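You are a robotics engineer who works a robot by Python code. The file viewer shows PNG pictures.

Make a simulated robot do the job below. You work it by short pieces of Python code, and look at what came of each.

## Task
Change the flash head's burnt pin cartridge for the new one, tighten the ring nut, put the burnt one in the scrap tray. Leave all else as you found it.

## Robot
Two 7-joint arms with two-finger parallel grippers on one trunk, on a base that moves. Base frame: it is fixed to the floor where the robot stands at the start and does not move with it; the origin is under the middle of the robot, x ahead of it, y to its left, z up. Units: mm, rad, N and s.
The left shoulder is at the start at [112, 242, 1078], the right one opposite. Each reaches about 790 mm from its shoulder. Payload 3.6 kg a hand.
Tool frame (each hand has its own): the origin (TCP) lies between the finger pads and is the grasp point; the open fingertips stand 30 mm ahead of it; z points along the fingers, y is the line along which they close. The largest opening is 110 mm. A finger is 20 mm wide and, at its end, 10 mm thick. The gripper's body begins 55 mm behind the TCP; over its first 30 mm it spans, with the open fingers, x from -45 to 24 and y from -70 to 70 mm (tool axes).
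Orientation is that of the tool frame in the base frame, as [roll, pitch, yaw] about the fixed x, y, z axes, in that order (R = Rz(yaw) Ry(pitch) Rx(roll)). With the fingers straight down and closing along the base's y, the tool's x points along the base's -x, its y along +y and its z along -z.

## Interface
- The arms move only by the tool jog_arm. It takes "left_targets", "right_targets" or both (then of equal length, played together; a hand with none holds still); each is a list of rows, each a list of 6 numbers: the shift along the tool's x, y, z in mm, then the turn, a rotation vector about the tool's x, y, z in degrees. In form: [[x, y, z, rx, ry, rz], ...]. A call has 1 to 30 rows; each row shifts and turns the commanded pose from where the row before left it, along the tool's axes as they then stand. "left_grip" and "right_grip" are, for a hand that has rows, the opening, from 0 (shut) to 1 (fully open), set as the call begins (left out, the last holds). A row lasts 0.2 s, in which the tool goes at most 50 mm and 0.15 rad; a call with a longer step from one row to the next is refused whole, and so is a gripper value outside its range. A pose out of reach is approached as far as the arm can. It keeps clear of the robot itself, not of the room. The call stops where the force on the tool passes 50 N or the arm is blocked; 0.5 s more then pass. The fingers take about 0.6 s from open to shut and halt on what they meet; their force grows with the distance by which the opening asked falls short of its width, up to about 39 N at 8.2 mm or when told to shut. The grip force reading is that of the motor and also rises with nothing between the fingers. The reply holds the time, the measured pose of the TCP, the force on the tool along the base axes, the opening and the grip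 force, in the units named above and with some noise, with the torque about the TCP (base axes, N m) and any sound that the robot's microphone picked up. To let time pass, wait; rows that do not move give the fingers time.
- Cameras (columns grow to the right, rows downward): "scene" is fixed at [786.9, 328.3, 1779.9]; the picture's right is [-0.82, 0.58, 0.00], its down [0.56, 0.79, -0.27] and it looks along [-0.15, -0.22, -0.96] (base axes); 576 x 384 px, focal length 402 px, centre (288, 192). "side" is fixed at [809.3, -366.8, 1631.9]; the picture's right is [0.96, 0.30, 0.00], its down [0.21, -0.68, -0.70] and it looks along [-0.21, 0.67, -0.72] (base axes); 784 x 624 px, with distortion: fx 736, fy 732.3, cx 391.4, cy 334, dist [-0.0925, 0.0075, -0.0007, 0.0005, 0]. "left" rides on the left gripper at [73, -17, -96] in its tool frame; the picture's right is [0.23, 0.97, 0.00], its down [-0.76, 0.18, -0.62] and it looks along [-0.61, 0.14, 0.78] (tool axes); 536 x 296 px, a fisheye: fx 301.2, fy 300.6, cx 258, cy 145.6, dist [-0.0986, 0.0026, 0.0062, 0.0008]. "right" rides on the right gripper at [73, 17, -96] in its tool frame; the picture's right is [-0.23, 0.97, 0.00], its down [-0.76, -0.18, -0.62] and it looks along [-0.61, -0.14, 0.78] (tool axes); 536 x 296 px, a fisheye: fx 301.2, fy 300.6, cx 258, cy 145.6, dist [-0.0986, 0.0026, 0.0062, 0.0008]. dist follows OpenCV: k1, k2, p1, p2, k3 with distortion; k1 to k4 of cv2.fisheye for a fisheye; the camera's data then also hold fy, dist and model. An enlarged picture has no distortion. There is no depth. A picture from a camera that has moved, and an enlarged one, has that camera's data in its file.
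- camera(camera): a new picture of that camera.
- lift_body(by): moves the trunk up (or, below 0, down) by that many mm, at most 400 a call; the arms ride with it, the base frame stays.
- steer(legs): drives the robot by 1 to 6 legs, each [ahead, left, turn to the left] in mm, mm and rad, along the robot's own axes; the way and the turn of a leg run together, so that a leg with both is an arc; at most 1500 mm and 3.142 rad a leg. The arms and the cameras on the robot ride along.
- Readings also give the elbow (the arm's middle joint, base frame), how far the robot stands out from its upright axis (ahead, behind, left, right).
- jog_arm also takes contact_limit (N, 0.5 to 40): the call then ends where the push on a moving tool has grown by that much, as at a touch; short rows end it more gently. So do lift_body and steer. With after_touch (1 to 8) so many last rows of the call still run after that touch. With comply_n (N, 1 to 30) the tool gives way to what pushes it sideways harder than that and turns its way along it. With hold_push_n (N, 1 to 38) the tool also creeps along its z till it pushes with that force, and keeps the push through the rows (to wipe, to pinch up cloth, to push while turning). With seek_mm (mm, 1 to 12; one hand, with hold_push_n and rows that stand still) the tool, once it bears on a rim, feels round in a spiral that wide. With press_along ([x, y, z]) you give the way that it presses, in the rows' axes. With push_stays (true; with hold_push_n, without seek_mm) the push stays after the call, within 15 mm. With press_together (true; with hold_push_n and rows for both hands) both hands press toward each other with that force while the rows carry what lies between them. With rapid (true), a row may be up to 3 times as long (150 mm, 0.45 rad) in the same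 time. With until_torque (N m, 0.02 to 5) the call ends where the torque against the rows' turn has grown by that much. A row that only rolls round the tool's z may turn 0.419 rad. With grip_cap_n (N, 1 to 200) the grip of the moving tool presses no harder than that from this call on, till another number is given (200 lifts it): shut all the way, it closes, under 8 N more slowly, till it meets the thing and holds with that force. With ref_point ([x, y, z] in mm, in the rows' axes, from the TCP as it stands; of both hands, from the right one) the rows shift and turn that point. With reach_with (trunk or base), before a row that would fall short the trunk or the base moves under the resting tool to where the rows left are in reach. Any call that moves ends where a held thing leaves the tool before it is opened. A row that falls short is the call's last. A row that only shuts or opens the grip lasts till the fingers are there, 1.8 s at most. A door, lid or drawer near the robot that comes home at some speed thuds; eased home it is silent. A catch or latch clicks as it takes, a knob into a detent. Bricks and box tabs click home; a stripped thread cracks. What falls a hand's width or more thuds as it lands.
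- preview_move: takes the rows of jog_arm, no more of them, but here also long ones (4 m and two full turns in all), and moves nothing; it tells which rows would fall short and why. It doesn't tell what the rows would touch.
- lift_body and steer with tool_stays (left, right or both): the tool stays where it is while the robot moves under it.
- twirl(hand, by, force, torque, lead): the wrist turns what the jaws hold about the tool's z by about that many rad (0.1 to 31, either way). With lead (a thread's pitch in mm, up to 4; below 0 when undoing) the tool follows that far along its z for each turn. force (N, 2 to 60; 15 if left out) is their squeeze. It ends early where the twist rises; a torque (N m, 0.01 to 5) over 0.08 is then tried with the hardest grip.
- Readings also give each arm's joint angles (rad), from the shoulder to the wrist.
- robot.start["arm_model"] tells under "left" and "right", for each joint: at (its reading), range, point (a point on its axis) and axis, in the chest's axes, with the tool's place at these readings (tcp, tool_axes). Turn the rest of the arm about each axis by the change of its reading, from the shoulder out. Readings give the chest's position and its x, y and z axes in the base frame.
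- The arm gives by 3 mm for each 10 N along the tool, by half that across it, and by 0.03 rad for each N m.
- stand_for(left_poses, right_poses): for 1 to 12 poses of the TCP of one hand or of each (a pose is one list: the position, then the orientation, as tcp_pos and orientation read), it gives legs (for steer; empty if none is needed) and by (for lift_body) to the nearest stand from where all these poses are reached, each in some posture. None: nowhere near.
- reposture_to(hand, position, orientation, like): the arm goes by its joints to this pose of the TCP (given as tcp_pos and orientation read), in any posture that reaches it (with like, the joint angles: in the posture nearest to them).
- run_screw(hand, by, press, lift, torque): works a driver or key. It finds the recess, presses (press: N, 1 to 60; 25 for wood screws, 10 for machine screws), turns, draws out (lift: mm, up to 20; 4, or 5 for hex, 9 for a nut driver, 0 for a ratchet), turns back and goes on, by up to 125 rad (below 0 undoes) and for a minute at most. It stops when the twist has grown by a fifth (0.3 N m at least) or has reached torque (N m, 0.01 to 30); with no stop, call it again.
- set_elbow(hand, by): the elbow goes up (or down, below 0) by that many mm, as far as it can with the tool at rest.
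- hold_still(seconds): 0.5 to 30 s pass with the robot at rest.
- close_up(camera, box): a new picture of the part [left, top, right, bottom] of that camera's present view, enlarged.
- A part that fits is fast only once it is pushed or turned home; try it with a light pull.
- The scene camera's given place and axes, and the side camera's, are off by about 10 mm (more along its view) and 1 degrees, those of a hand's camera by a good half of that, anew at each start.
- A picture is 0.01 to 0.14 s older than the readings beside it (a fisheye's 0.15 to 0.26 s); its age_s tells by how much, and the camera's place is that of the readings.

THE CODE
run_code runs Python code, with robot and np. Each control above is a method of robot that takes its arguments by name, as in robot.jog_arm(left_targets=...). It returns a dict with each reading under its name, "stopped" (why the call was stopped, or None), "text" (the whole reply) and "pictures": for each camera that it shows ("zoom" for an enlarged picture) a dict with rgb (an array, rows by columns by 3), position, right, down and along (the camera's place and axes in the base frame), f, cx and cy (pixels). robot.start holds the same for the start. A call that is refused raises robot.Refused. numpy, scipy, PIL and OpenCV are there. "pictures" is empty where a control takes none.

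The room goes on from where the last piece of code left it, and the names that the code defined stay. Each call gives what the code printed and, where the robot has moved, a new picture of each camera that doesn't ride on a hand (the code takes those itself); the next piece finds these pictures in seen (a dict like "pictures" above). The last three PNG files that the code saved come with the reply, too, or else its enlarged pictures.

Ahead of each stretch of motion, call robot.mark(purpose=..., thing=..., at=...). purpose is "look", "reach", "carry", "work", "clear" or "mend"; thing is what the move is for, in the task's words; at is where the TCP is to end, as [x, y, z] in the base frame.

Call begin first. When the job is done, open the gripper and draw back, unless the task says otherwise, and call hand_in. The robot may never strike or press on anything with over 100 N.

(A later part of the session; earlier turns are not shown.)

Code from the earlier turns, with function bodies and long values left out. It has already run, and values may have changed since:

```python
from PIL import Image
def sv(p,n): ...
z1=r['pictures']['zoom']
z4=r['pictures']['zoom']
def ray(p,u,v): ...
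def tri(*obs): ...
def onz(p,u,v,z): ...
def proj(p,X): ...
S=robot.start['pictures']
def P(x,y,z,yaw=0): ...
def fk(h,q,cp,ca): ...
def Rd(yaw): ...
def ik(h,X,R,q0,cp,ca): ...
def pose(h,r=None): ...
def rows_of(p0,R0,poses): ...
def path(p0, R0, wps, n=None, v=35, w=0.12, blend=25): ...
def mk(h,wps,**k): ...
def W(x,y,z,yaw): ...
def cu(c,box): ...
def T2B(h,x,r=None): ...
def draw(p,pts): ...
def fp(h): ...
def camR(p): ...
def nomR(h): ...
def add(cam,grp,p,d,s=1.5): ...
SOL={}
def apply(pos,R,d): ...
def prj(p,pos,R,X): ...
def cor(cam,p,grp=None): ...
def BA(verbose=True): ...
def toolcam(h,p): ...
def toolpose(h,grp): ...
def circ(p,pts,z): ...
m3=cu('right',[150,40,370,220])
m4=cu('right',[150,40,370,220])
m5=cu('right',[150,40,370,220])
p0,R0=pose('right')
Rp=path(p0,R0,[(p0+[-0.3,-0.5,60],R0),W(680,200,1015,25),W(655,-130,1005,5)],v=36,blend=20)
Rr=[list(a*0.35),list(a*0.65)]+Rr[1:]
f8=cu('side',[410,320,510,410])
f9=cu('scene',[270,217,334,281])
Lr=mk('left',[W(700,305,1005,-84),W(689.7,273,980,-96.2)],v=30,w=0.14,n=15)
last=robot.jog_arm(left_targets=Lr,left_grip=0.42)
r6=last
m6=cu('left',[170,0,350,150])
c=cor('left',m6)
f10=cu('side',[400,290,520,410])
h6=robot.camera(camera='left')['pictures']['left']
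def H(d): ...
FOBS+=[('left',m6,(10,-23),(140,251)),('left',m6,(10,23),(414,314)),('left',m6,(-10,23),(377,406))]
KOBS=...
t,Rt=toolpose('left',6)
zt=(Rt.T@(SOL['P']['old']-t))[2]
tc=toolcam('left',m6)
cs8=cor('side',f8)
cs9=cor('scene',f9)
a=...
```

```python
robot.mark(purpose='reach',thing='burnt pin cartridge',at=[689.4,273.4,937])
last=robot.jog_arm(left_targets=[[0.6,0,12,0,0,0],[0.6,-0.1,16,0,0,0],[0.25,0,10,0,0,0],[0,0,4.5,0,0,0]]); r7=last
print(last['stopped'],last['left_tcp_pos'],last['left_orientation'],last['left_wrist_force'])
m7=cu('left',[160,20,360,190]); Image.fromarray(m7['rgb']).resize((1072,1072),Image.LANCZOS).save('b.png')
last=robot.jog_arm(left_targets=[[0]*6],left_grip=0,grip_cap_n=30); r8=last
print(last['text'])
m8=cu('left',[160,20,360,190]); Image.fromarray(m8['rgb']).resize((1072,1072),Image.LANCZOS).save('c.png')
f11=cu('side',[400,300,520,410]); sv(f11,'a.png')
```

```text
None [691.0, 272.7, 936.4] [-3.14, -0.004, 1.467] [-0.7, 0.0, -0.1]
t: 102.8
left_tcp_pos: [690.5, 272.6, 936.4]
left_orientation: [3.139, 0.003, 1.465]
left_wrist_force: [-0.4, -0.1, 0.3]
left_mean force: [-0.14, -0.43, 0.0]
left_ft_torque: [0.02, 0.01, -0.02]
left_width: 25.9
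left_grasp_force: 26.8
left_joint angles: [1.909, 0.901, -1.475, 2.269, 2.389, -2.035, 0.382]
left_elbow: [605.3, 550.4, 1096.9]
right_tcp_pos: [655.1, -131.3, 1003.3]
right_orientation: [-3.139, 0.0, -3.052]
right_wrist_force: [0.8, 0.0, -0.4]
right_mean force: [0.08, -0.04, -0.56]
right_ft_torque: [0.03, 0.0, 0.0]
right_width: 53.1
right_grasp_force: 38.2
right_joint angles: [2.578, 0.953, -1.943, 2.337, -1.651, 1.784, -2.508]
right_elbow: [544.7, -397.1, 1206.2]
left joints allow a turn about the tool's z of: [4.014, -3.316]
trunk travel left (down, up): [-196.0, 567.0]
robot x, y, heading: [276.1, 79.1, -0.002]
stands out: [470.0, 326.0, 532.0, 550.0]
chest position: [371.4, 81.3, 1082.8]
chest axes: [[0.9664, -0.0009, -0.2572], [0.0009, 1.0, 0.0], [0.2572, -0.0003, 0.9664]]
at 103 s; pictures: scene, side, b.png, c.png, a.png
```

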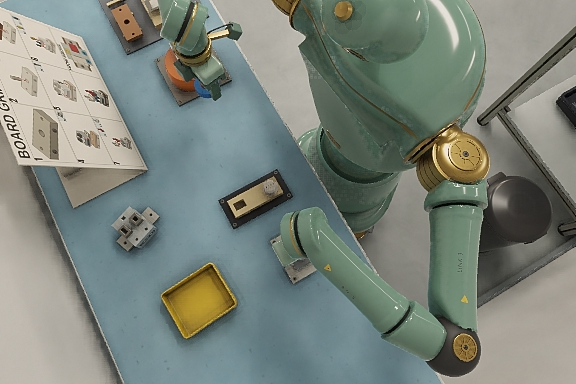

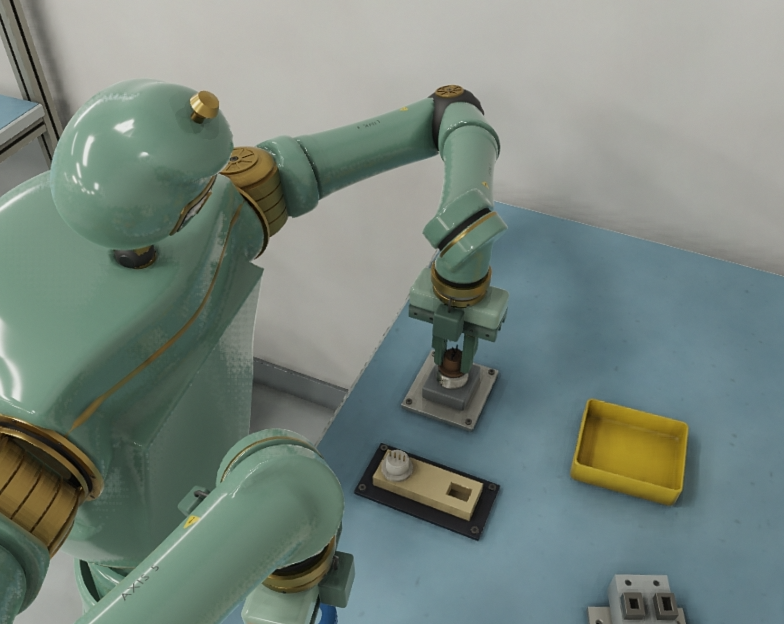

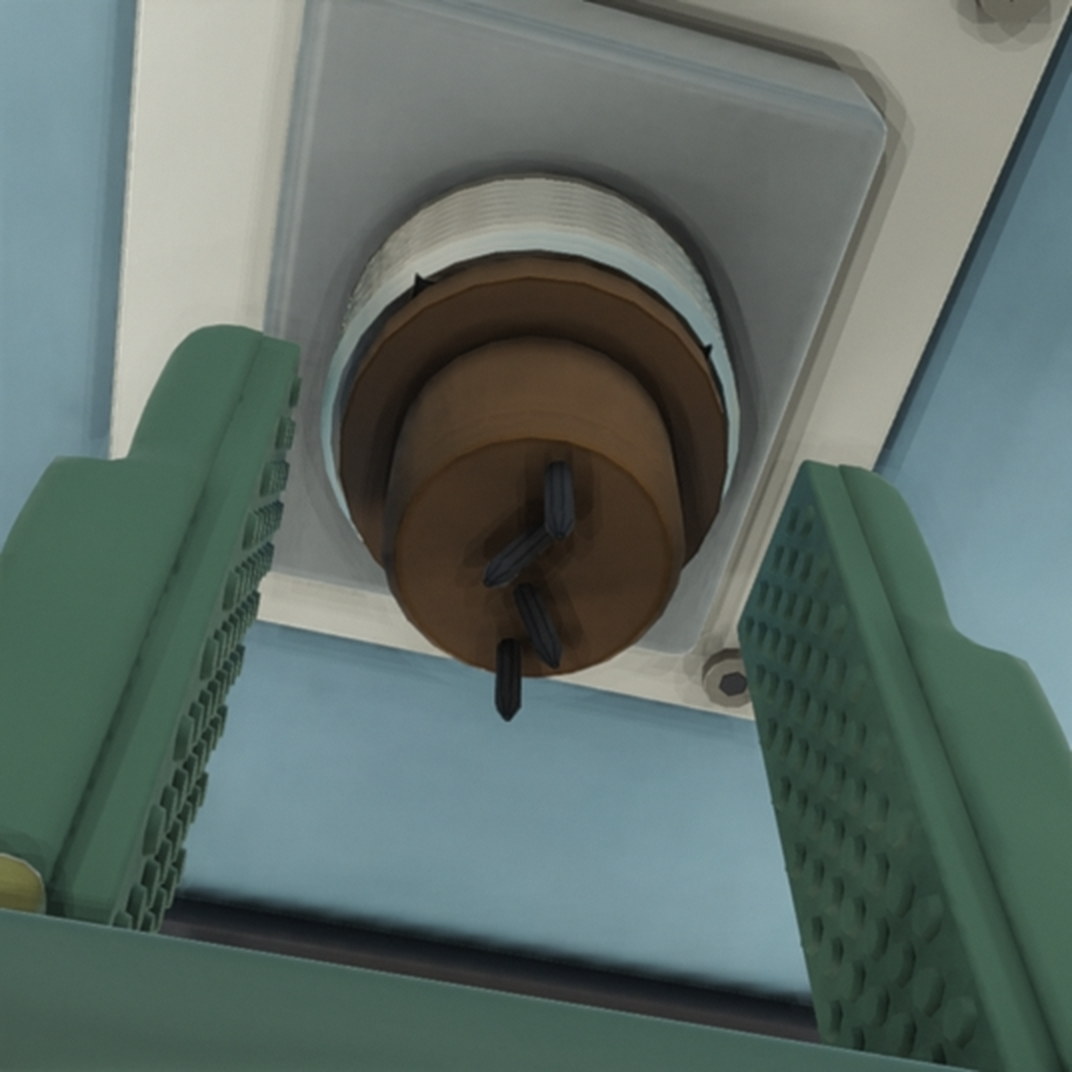

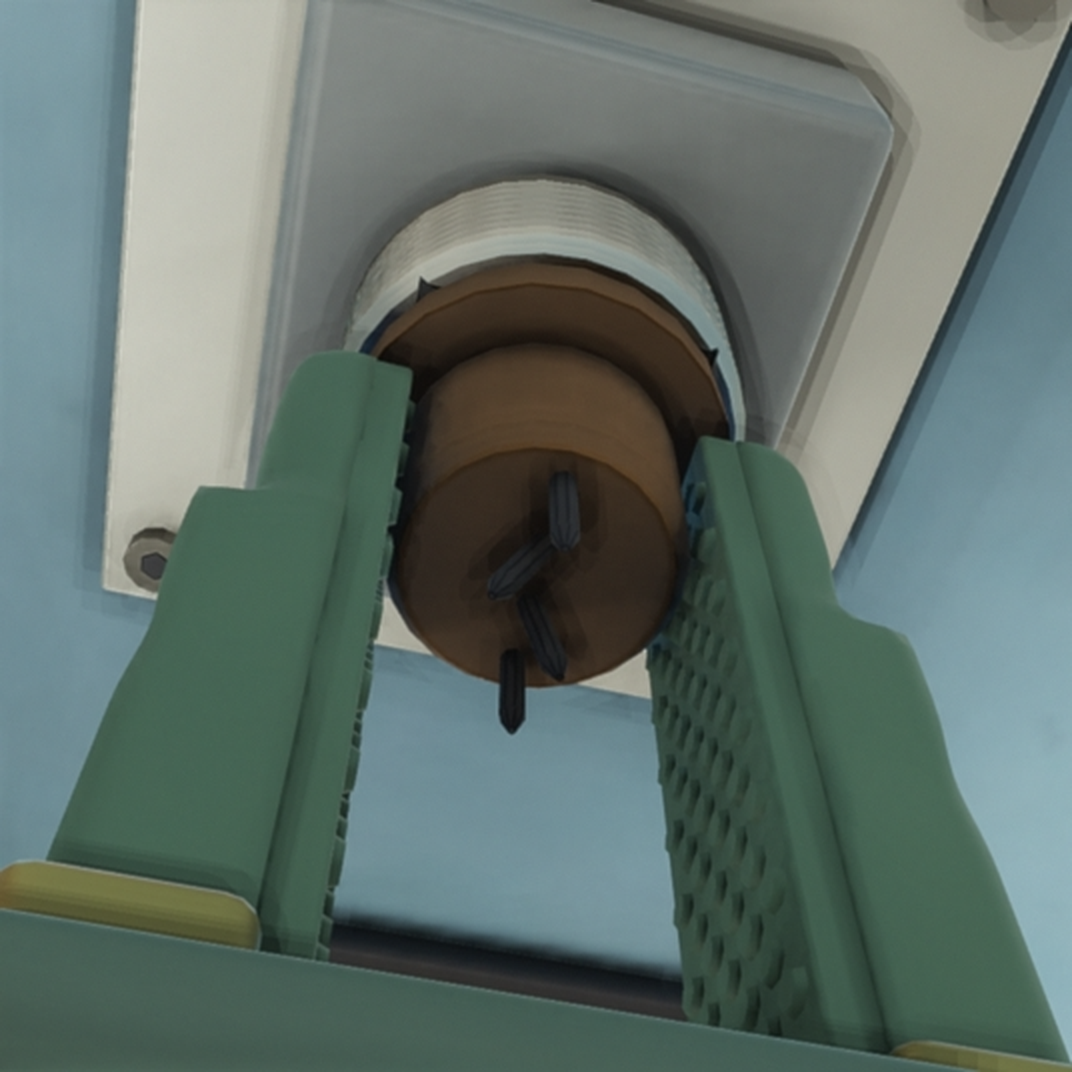

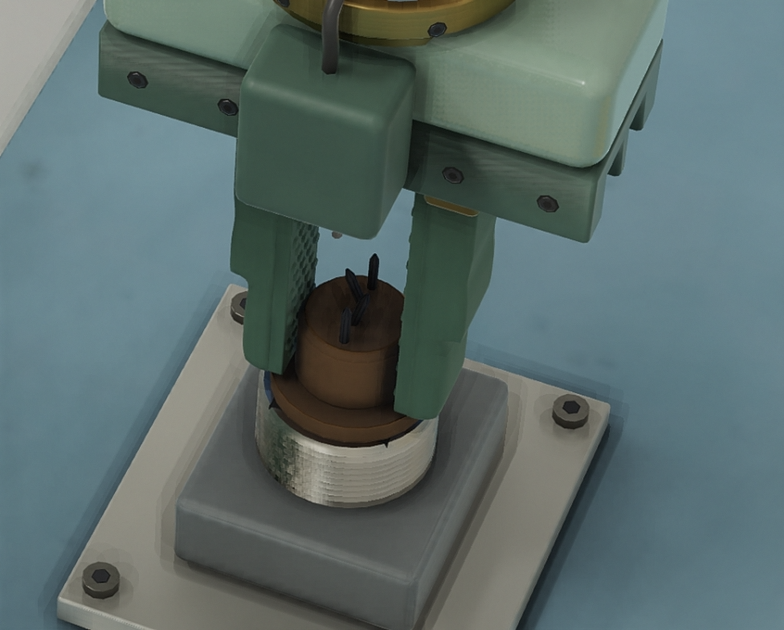

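```python
robot.mark(purpose='carry',thing='burnt pin cartridge',at=[690,273,976])
last=robot.jog_arm(left_targets=[[0,0,-4,0,0,0],[0,0,-8,0,0,0],[0,0,-12,0,0,0],[0,0,-14,0,0,0]],contact_limit=25); r9=last
print(last['text'])
m9=cu('left',[160,20,360,190]); Image.fromarray(m9['rgb']).resize((1072,1072),Image.LANCZOS).save('c.png')
f12=cu('side',[400,300,520,410]); sv(f12,'a.png')
```

```text
t: 104.8
left_tcp_pos: [691.5, 274.0, 974.1]
left_orientation: [3.139, 0.001, 1.465]
left_wrist_force: [0.6, 0.6, -0.4]
left_ft_torque: [0.03, 0.04, 0.03]
left_width: 25.9
left_grasp_force: 26.4
left_joint angles: [2.03, 0.892, -1.471, 2.238, 2.534, -2.084, 0.4]
left_elbow: [602.2, 546.9, 1122.4]
right_tcp_pos: [655.3, -131.3, 1003.2]
right_orientation: [-3.141, 0.0, -3.052]
right_wrist_force: [-0.4, -0.8, -0.4]
right_ft_torque: [0.03, 0.02, 0.04]
right_width: 53.1
right_grasp_force: 38.3
right_joint angles: [2.578, 0.953, -1.943, 2.337, -1.651, 1.784, -2.508]
right_elbow: [544.7, -397.1, 1206.2]
left joints allow a turn about the tool's z of: [3.84, -3.316]
trunk travel left (down, up): [-196.0, 567.0]
robot x, y, heading: [276.1, 79.1, -0.002]
stands out: [470.0, 326.0, 531.0, 550.0]
chest position: [371.6, 81.2, 1082.8]
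chest axes: [[0.9663, -0.0009, -0.2574], [0.001, 1.0, 0.0001], [0.2574, -0.0003, 0.9663]]
at 105 s; pictures: scene, side, c.png, a.png
```

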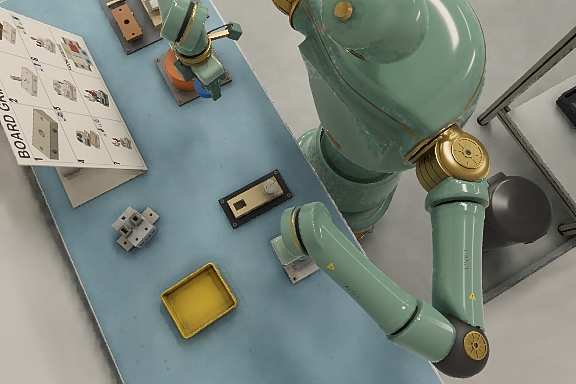

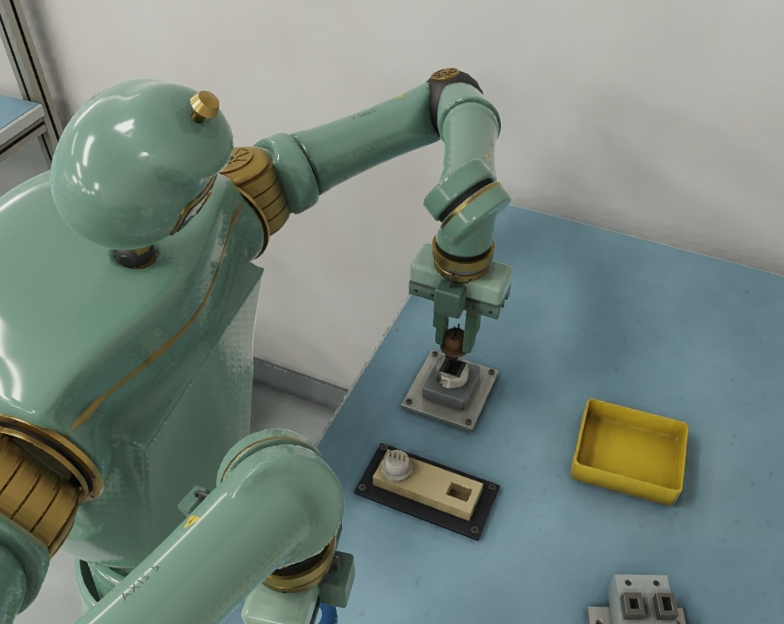

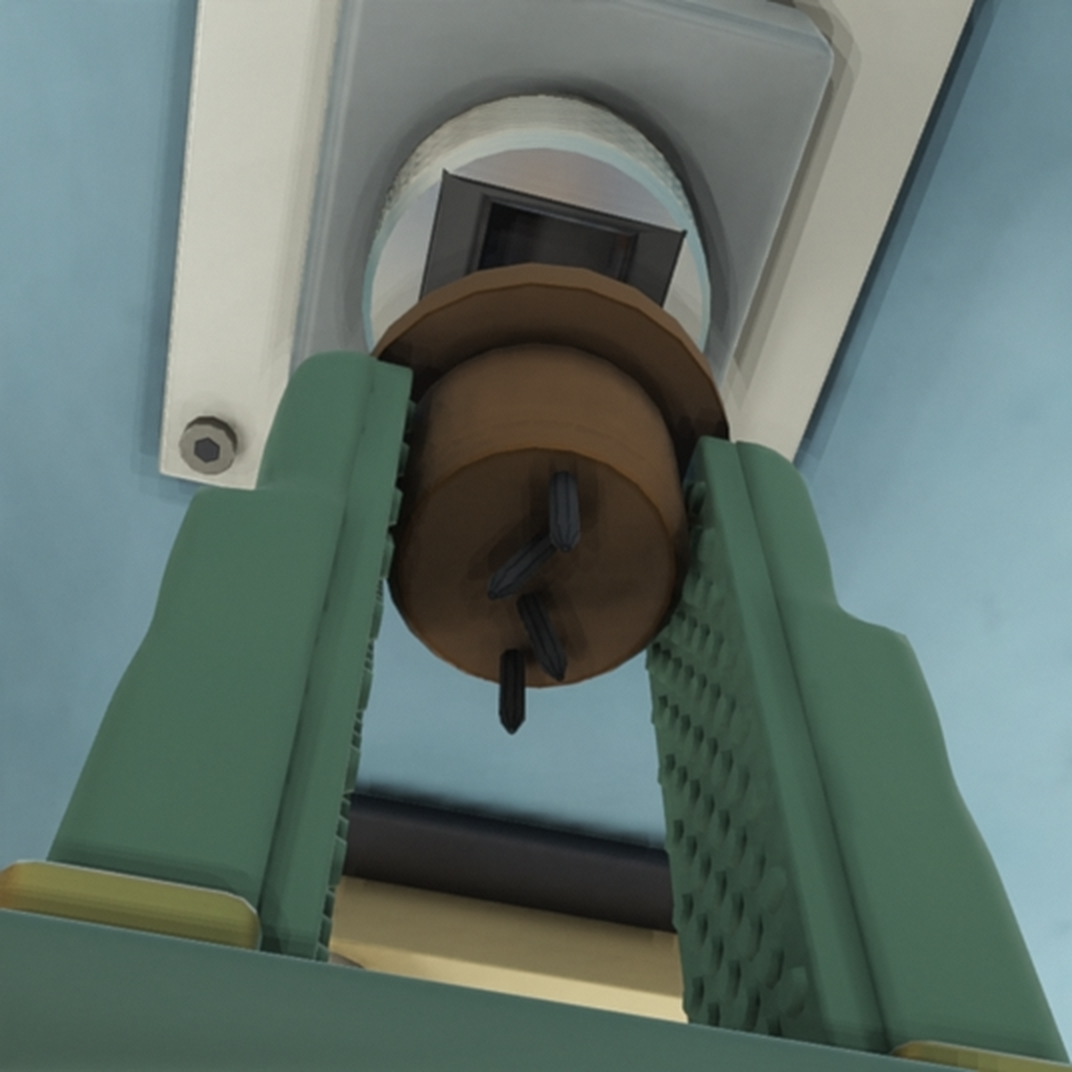

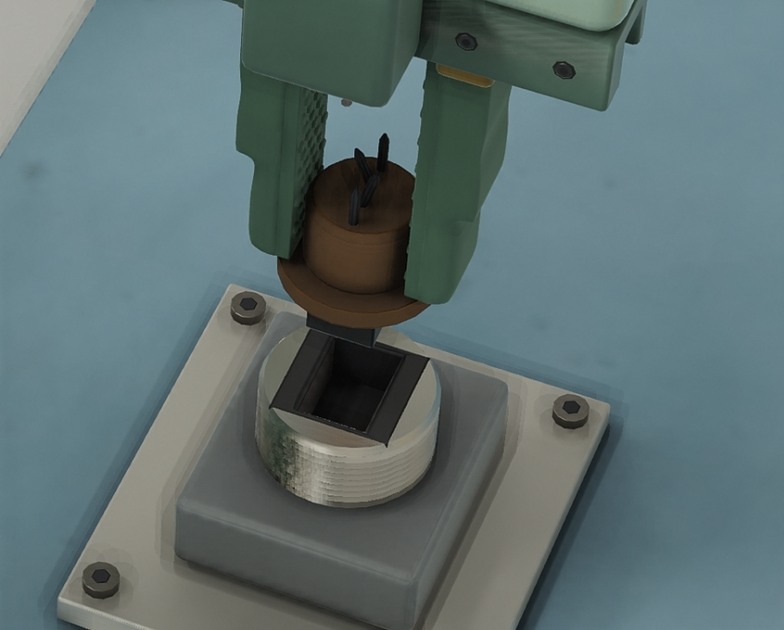

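```python
c12=cor('side',f12)
t,R=pose('left')
o,d=ray(c12,341,337.5)
n=R[:,0]; s=((t-12*n-o)@n)/(d@n); X=o+s*d; print('shank bottom front mid',X,R.T@(X-t))
print('shank width',np.linalg.norm(onz(c12,307,328,X[2])-onz(c12,375,347,X[2])))
cs,cc=cor('side',S['side']),cor('scene',S['scene'])
T=[tri((cs,*a),(cc,*b))[0] for a,b in [((590,400),(240,303)),((689,424),(186,339)),((680,497),(160,294)),((571,468),(212,262))]]
print(np.array(T),np.mean(T,0))
print('plate corner low',tri((cor('side',z1),486,611),(cor('scene',z4),124,146)))
Lr=mk('left',[W(760,262,980,-82),W(915,233,965,-55),W(920,232,922,-52)],v=34,blend=25)
print(len(Lr),robot.preview_move(left_targets=Lr+[[0,0,18,0,0,0]])['text'])
```

```text
shank bottom front mid [688.76 262.18 927.25] [-12.    -1.59  46.86]
shank width 16.057517992897257
[[867.34 288.38 879.1 ]
 [996.94 282.85 882.92]
 [993.17 171.76 879.35]
 [864.04 178.92 874.52]] [930.37 230.48 878.97]
plate corner low (array([732.84, 215.34, 848.73]), [0.1, 0.1])
11 every row is in reach
at 105 s; pictures: scene, side
```

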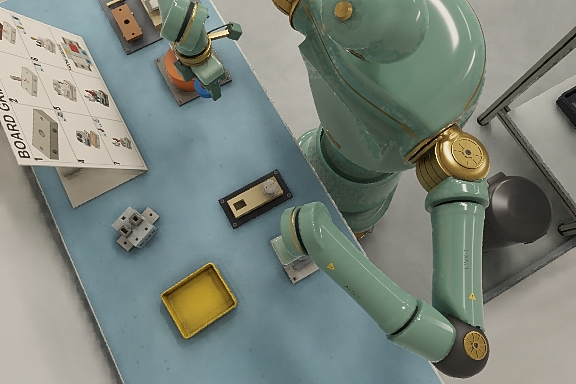

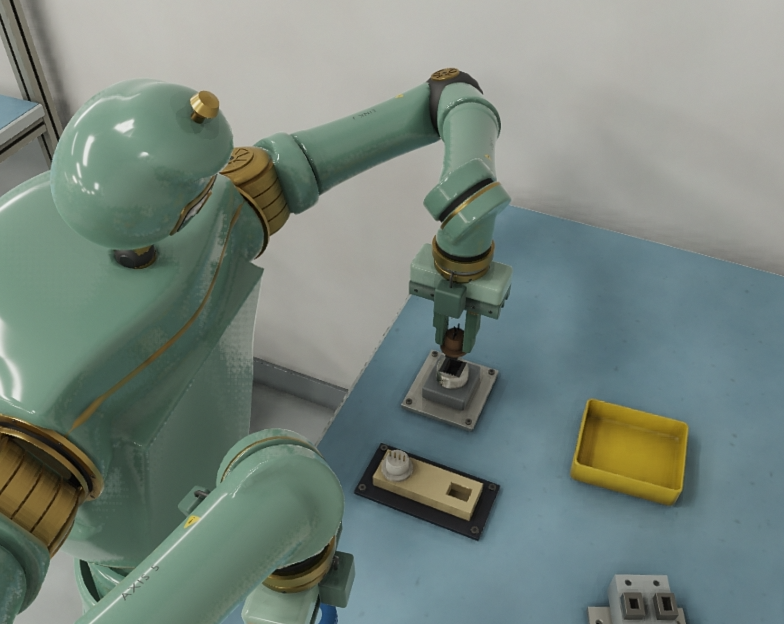

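```python
Lr=mk('left',[W(730,250,976,-84),W(800,207,950,-56),W(803,205,911,-52)],v=28,blend=20)
robot.mark(purpose='carry',thing='burnt pin cartridge',at=[803,205,899])
last=robot.jog_arm(left_targets=Lr); print(len(Lr),last['stopped'],last['left_tcp_pos'],last['left_orientation'])
if last['stopped'] is None:
    last=robot.jog_arm(left_targets=[[0,0,4,0,0,0],[0,0,3,0,0,0]]+[[0,0,1.5,0,0,0]]*8,contact_limit=3); r10=last
    print(last['text'])
f13=cu('side',[480,370,620,490]); sv(f13,'a.png')
f14=cu('side',[410,320,510,410]); sv(f14,'b.png')
```

```text
10 None [801.8, 205.9, 912.7] [-3.141, -0.002, 2.236]
t: 109.4
left_tcp_pos: [802.1, 205.5, 900.3]
left_orientation: [-3.141, -0.002, 2.236]
left_wrist_force: [0.2, -0.1, -0.6]
left_ft_torque: [0.01, 0.0, 0.01]
left_width: 25.9
left_grasp_force: 26.6
left_joint angles: [1.909, 0.553, -1.635, 1.758, 2.227, -1.866, 0.888]
left_elbow: [669.6, 464.1, 1097.9]
right_tcp_pos: [653.3, -131.1, 1003.7]
right_orientation: [-3.141, 0.0, -3.052]
right_wrist_force: [1.1, 0.4, -0.5]
right_ft_torque: [-0.02, -0.01, 0.01]
right_width: 53.1
right_grasp_force: 38.3
right_joint angles: [2.578, 0.956, -1.943, 2.339, -1.651, 1.784, -2.508]
right_elbow: [544.5, -398.5, 1208.5]
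left joints allow a turn about the tool's z of: [4.363, -2.793]
trunk travel left (down, up): [-196.0, 567.0]
robot x, y, heading: [276.1, 79.1, -0.002]
stands out: [582.0, 326.0, 443.0, 550.0]
chest position: [371.3, 81.3, 1083.3]
chest axes: [[0.9665, -0.0009, -0.2567], [0.0009, 1.0, 0.0001], [0.2567, -0.0003, 0.9665]]
stopped in row 8 (left hand): the force on the tool changed by as much as was asked; the commanded pose now lies on the row's line, as far along as the tool got
at 109 s; pictures: scene, side, a.png, b.png
```

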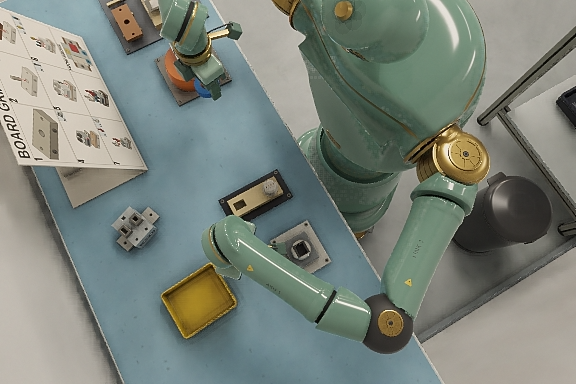

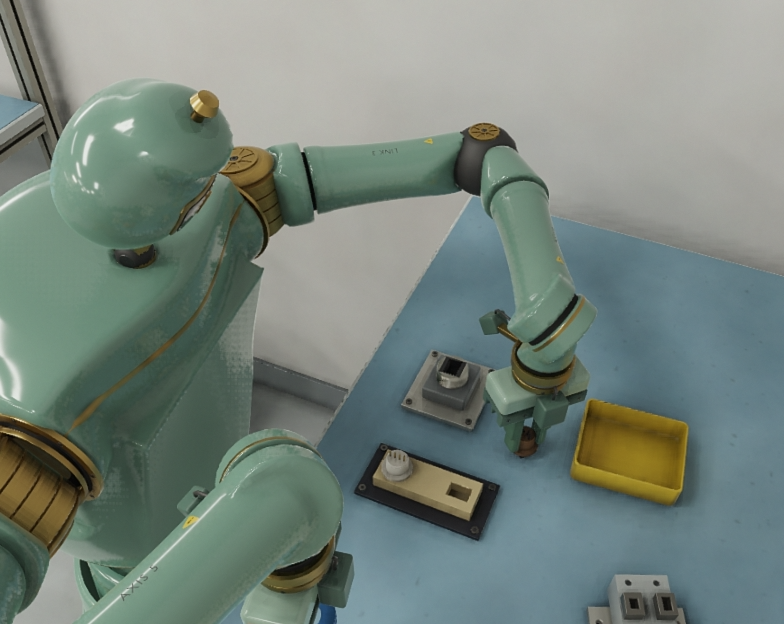

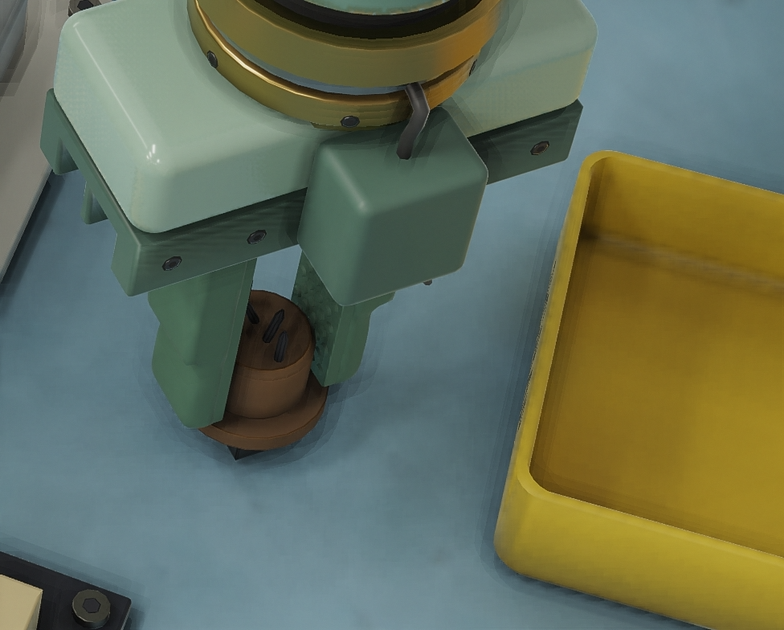

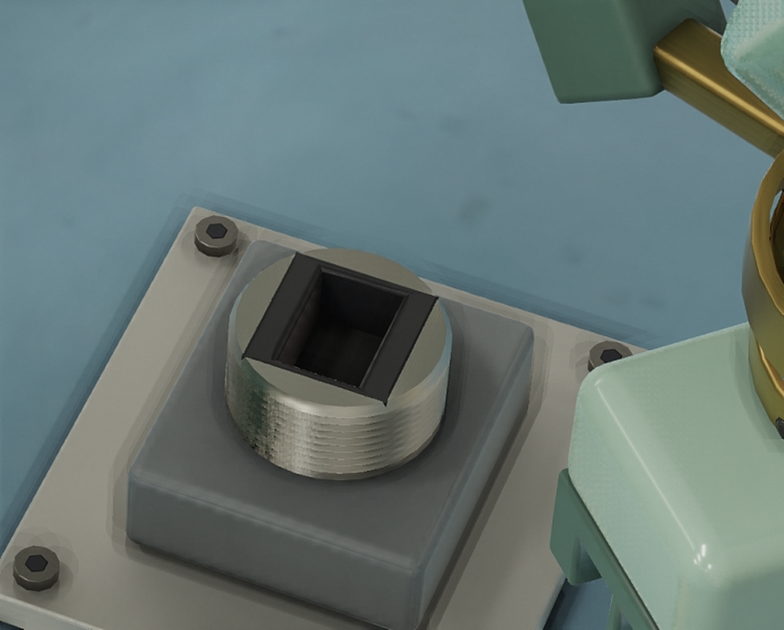

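```python
f15=cu('scene',[270,217,334,281]); sv(f15,'c.png')
m10=cu('left',[160,20,360,190])
robot.mark(purpose='clear',thing='burnt pin cartridge',at=[802,205,900])
last=robot.jog_arm(left_targets=[[0]*6],left_grip=0.42); print(last['stopped'],last['left_width'])
p0,R0=pose('left')
Lr=mk('left',[(p0+[0,0,52],R0),W(700,135,965,-12),W(661.8,115.1,953,-6.2)],v=28,blend=16)
robot.mark(purpose='reach',thing='new pin cartridge',at=[662,115,953])
last=robot.jog_arm(left_targets=Lr); r11=last; print(len(Lr),last['text'])
m11=cu('left',[170,0,350,150]); Image.fromarray(m11['rgb']).resize((1072,1072),Image.LANCZOS).save('b.png')
c=cor('left',m11)
for n in('n--','n-+','n+-','n++','new'): print(n,2*proj(c,SOL['P'][n]))
h11=robot.camera(camera='left')['pictures']['left']; Image.fromarray(h11['rgb']).resize((1072,592),Image.LANCZOS).save('a.png')
```

```text
None 46.4
13 t: 113.0
left_tcp_pos: [660.1, 113.8, 952.4]
left_orientation: [3.141, 0.004, 3.032]
left_wrist_force: [-0.7, -0.4, -0.3]
left_ft_torque: [-0.03, -0.01, 0.0]
left_width: 46.4
left_grasp_force: 0.0
left_joint angles: [2.3, 0.321, -1.792, 2.11, 2.381, -1.546, 2.033]
left_elbow: [666.5, 394.7, 1210.4]
right_tcp_pos: [653.3, -131.3, 1003.7]
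right_orientation: [-3.141, 0.0, -3.052]
right_wrist_force: [-0.6, 0.2, -1.3]
right_ft_torque: [-0.03, -0.01, -0.01]
right_width: 53.1
right_grasp_force: 38.4
right_joint angles: [2.578, 0.956, -1.943, 2.339, -1.651, 1.784, -2.508]
right_elbow: [545.9, -398.9, 1210.6]
left joints allow a turn about the tool's z of: [5.934, -1.745]
trunk travel left (down, up): [-196.0, 567.0]
robot x, y, heading: [276.1, 79.1, -0.002]
stands out: [460.0, 326.0, 376.0, 551.0]
chest position: [371.3, 81.0, 1083.3]
chest axes: [[0.9665, -0.0008, -0.2567], [0.0009, 1.0, 0.0003], [0.2567, -0.0005, 0.9665]]
n-- [334.29  59.1 ]
n-+ [902.2  212.41]
n+- [ 194.19 1046.61]
n++ [ 574.11 1113.5 ]
new [552.77 555.05]
at 113 s; pictures: scene, side, c.png, b.png, a.png
```

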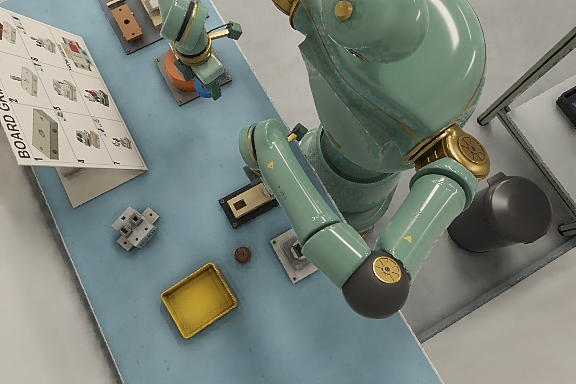

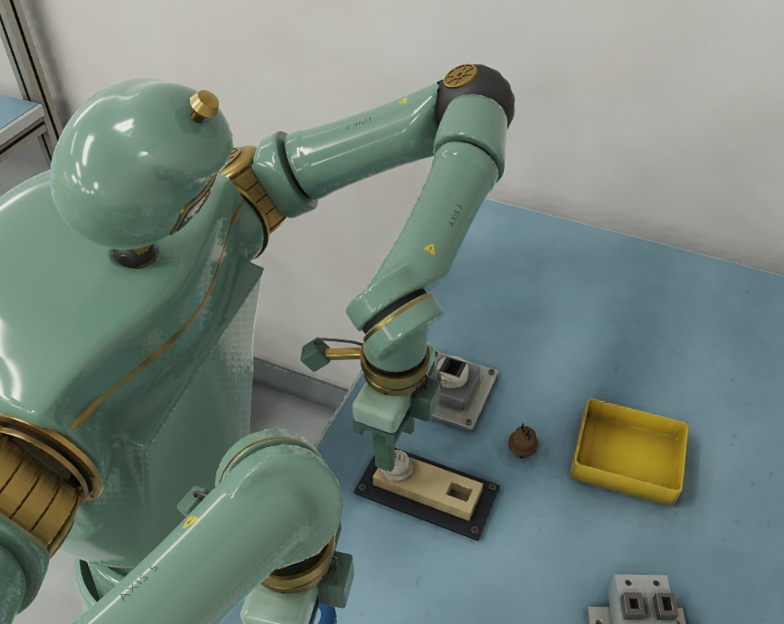

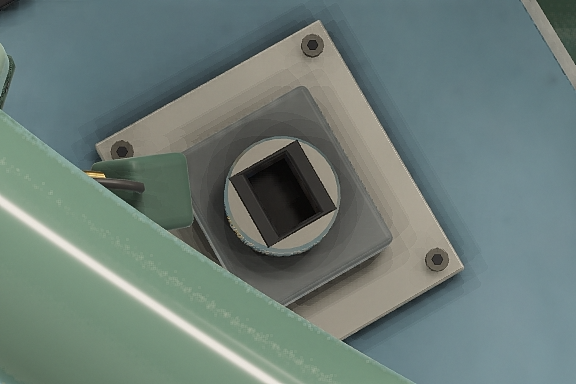

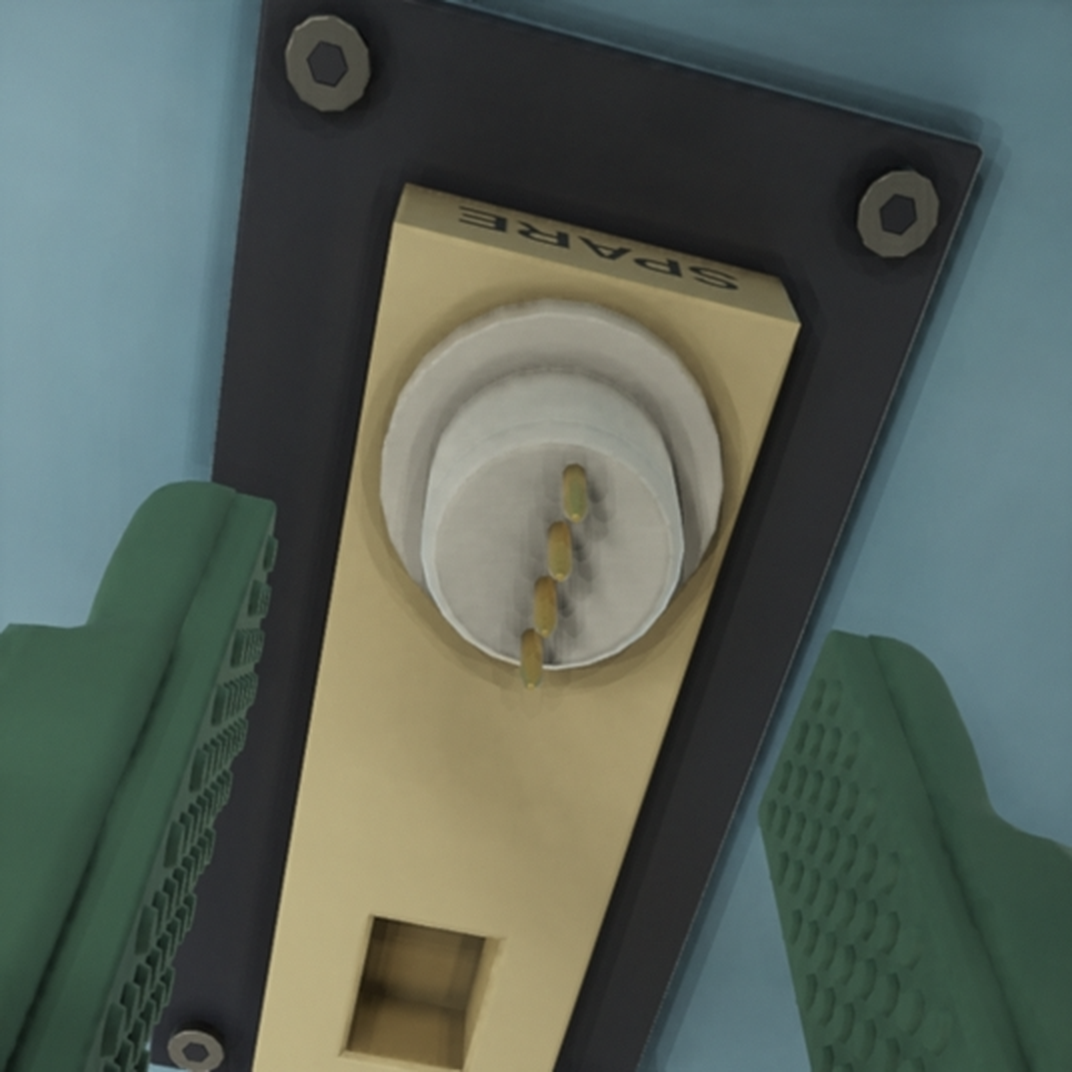

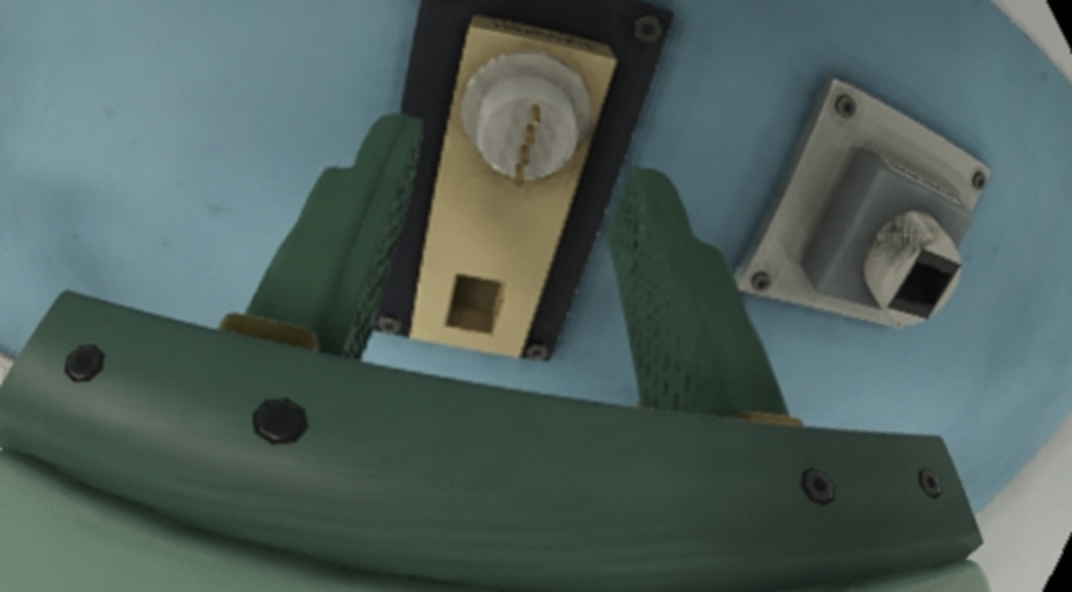

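```python
add('left',11,m11,H({'n--':(327,64),'n-+':(898,214),'n+-':(196,1052),'new':(553,558)}),1.0)
add('left',8,m8,H({'h--':(153,565)}),1.0)
BA(False); print(SOL['D']['left'],SOL['G'][('left',11)])
t,Rt=toolpose('left',11);v=Rt.T@(SOL['P']['new']-t);print(t,Rt[:,2]*1000,'new in tool',v)
tc=toolcam('left',m11);zt=v[2]
print('top',circ(tc,[(217.5,277),(337,277),(277,221),(277,332)],zt))
print('flange',circ(tc,[(190.5,238),(361.5,242),(277,152)],zt+18.3))
def ang(p,a,b,z):
    A,B=onz(p,a[0]/2,a[1]/2,z),onz(p,b[0]/2,b[1]/2,z);d=A-B;return (A+B)/2,np.degrees(np.arctan2(d[1],d[0])),np.linalg.norm(d)
print('pin bases',ang(tc,(574,473),(532,637),zt),'tips',ang(tc,(576,517),(531,684),zt-10))
d=Rt.T@(SOL['P']['n--']+SOL['P']['n-+']-SOL['P']['n+-']-SOL['P']['n++']);print('holder dir',np.degrees(np.arctan2(d[1],d[0])))
print('old pins in m8',ang(toolcam('left',m8),(564,482),(512,660),14),ang(toolcam('left',m8),(565,548),(512,733),4))
print('old top in m8',circ(toolcam('left',m8),[(201,284),(339,284),(270,224),(270,343)],14))
t8,R8=toolpose('left',8); d=R8.T@(SOL['P']['h-+']+SOL['P']['h++']-SOL['P']['h--']-SOL['P']['h+-']);print('head dir',np.degrees(np.arctan2(d[1],d[0])), R8.T@(SOL['P']['old']-t8))
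```

```text
[-0.45  6.42 10.16  4.59 -2.25 -8.64] [ 0.15 -0.27  0.12  0.32 -0.33  1.03]
[660.87 113.2  952.37] [    3.       0.75 -1000.  ] new in tool [-0.62  2.09 55.61]
top (array([-0.59,  2.3 ]), np.float64(24.105972490590066))
flange (array([0.12, 2.03]), np.float64(37.95860696040997))
pin bases (array([-0.61,  2.08, 55.61]), np.float64(-0.45240696024986016), np.float64(18.113183301760447)) tips (array([-0.9 ,  2.11, 45.61]), np.float64(-0.04690698375214454), np.float64(17.91840858295908))
holder dir -0.16388456606472432
old pins in m8 (array([ 0.58,  0.17, 14.  ]), np.float64(0.4646917568957693), np.float64(18.371302763193817)) (array([-0.04,  0.35,  4.  ]), np.float64(-0.28913939889033063), np.float64(18.530892746988087))
old top in m8 (array([0.73, 0.41]), np.float64(23.856334129895057))
head dir 0.24758779792919805 [ 1.24 -0.11 13.4 ]
at 113 s; pictures: none, as the robot has not moved
```

```python
robot.mark(purpose='reach',thing='new pin cartridge',at=[661.8,115.1,910.5])
last=robot.jog_arm(left_targets=[[-0.25,0.9,12,0,0,0],[-0.25,0.9,16,0,0,0],[-0.1,0.3,10,0,0,0],[0,0,3.8,0,0,0]])
print(last['stopped'],last['left_tcp_pos'],last['left_orientation'],last['left_wrist_force'])
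last=robot.jog_arm(left_targets=[[0]*6],left_grip=0,grip_cap_n=30); r12=last
print(last['stopped'],last['left_tcp_pos'],last['left_orientation'],last['left_mean force'],last['left_width'])
m12=cu('left',[160,20,360,190]); Image.fromarray(m12['rgb']).resize((1072,1072),Image.LANCZOS).save('b.png')
if 24<last['left_width']<28:
    robot.mark(purpose='carry',thing='new pin cartridge',at=[661.8,115.1,930])
    last=robot.jog_arm(left_targets=[[0,0,-4,0,0,0],[0,0,-7,0,0,0],[0,0,-9,0,0,0]],contact_limit=20); r13=last
    print(last['stopped'],last['left_tcp_pos'],last['left_orientation'],last['left_wrist_force'],last['left_width'])
    m13=cu('left',[160,20,360,190]); Image.fromarray(m13['rgb']).resize((1072,1072),Image.LANCZOS).save('c.png')
    f16=cu('side',[345,405,455,505]); sv(f16,'a.png')
```

```text
None [662.7, 116.6, 910.8] [3.141, 0.002, 3.03] [0.9, -0.7, 0.1]
None [662.3, 116.8, 911.0] [3.141, 0.0, 3.03] [0.09, 0.15, -0.19] 25.5
None [661.6, 116.9, 929.7] [3.141, 0.0, 3.03] [0.5, -0.2, 0.5] 25.5
at 117 s; pictures: scene, side, b.png, c.png, a.png
```

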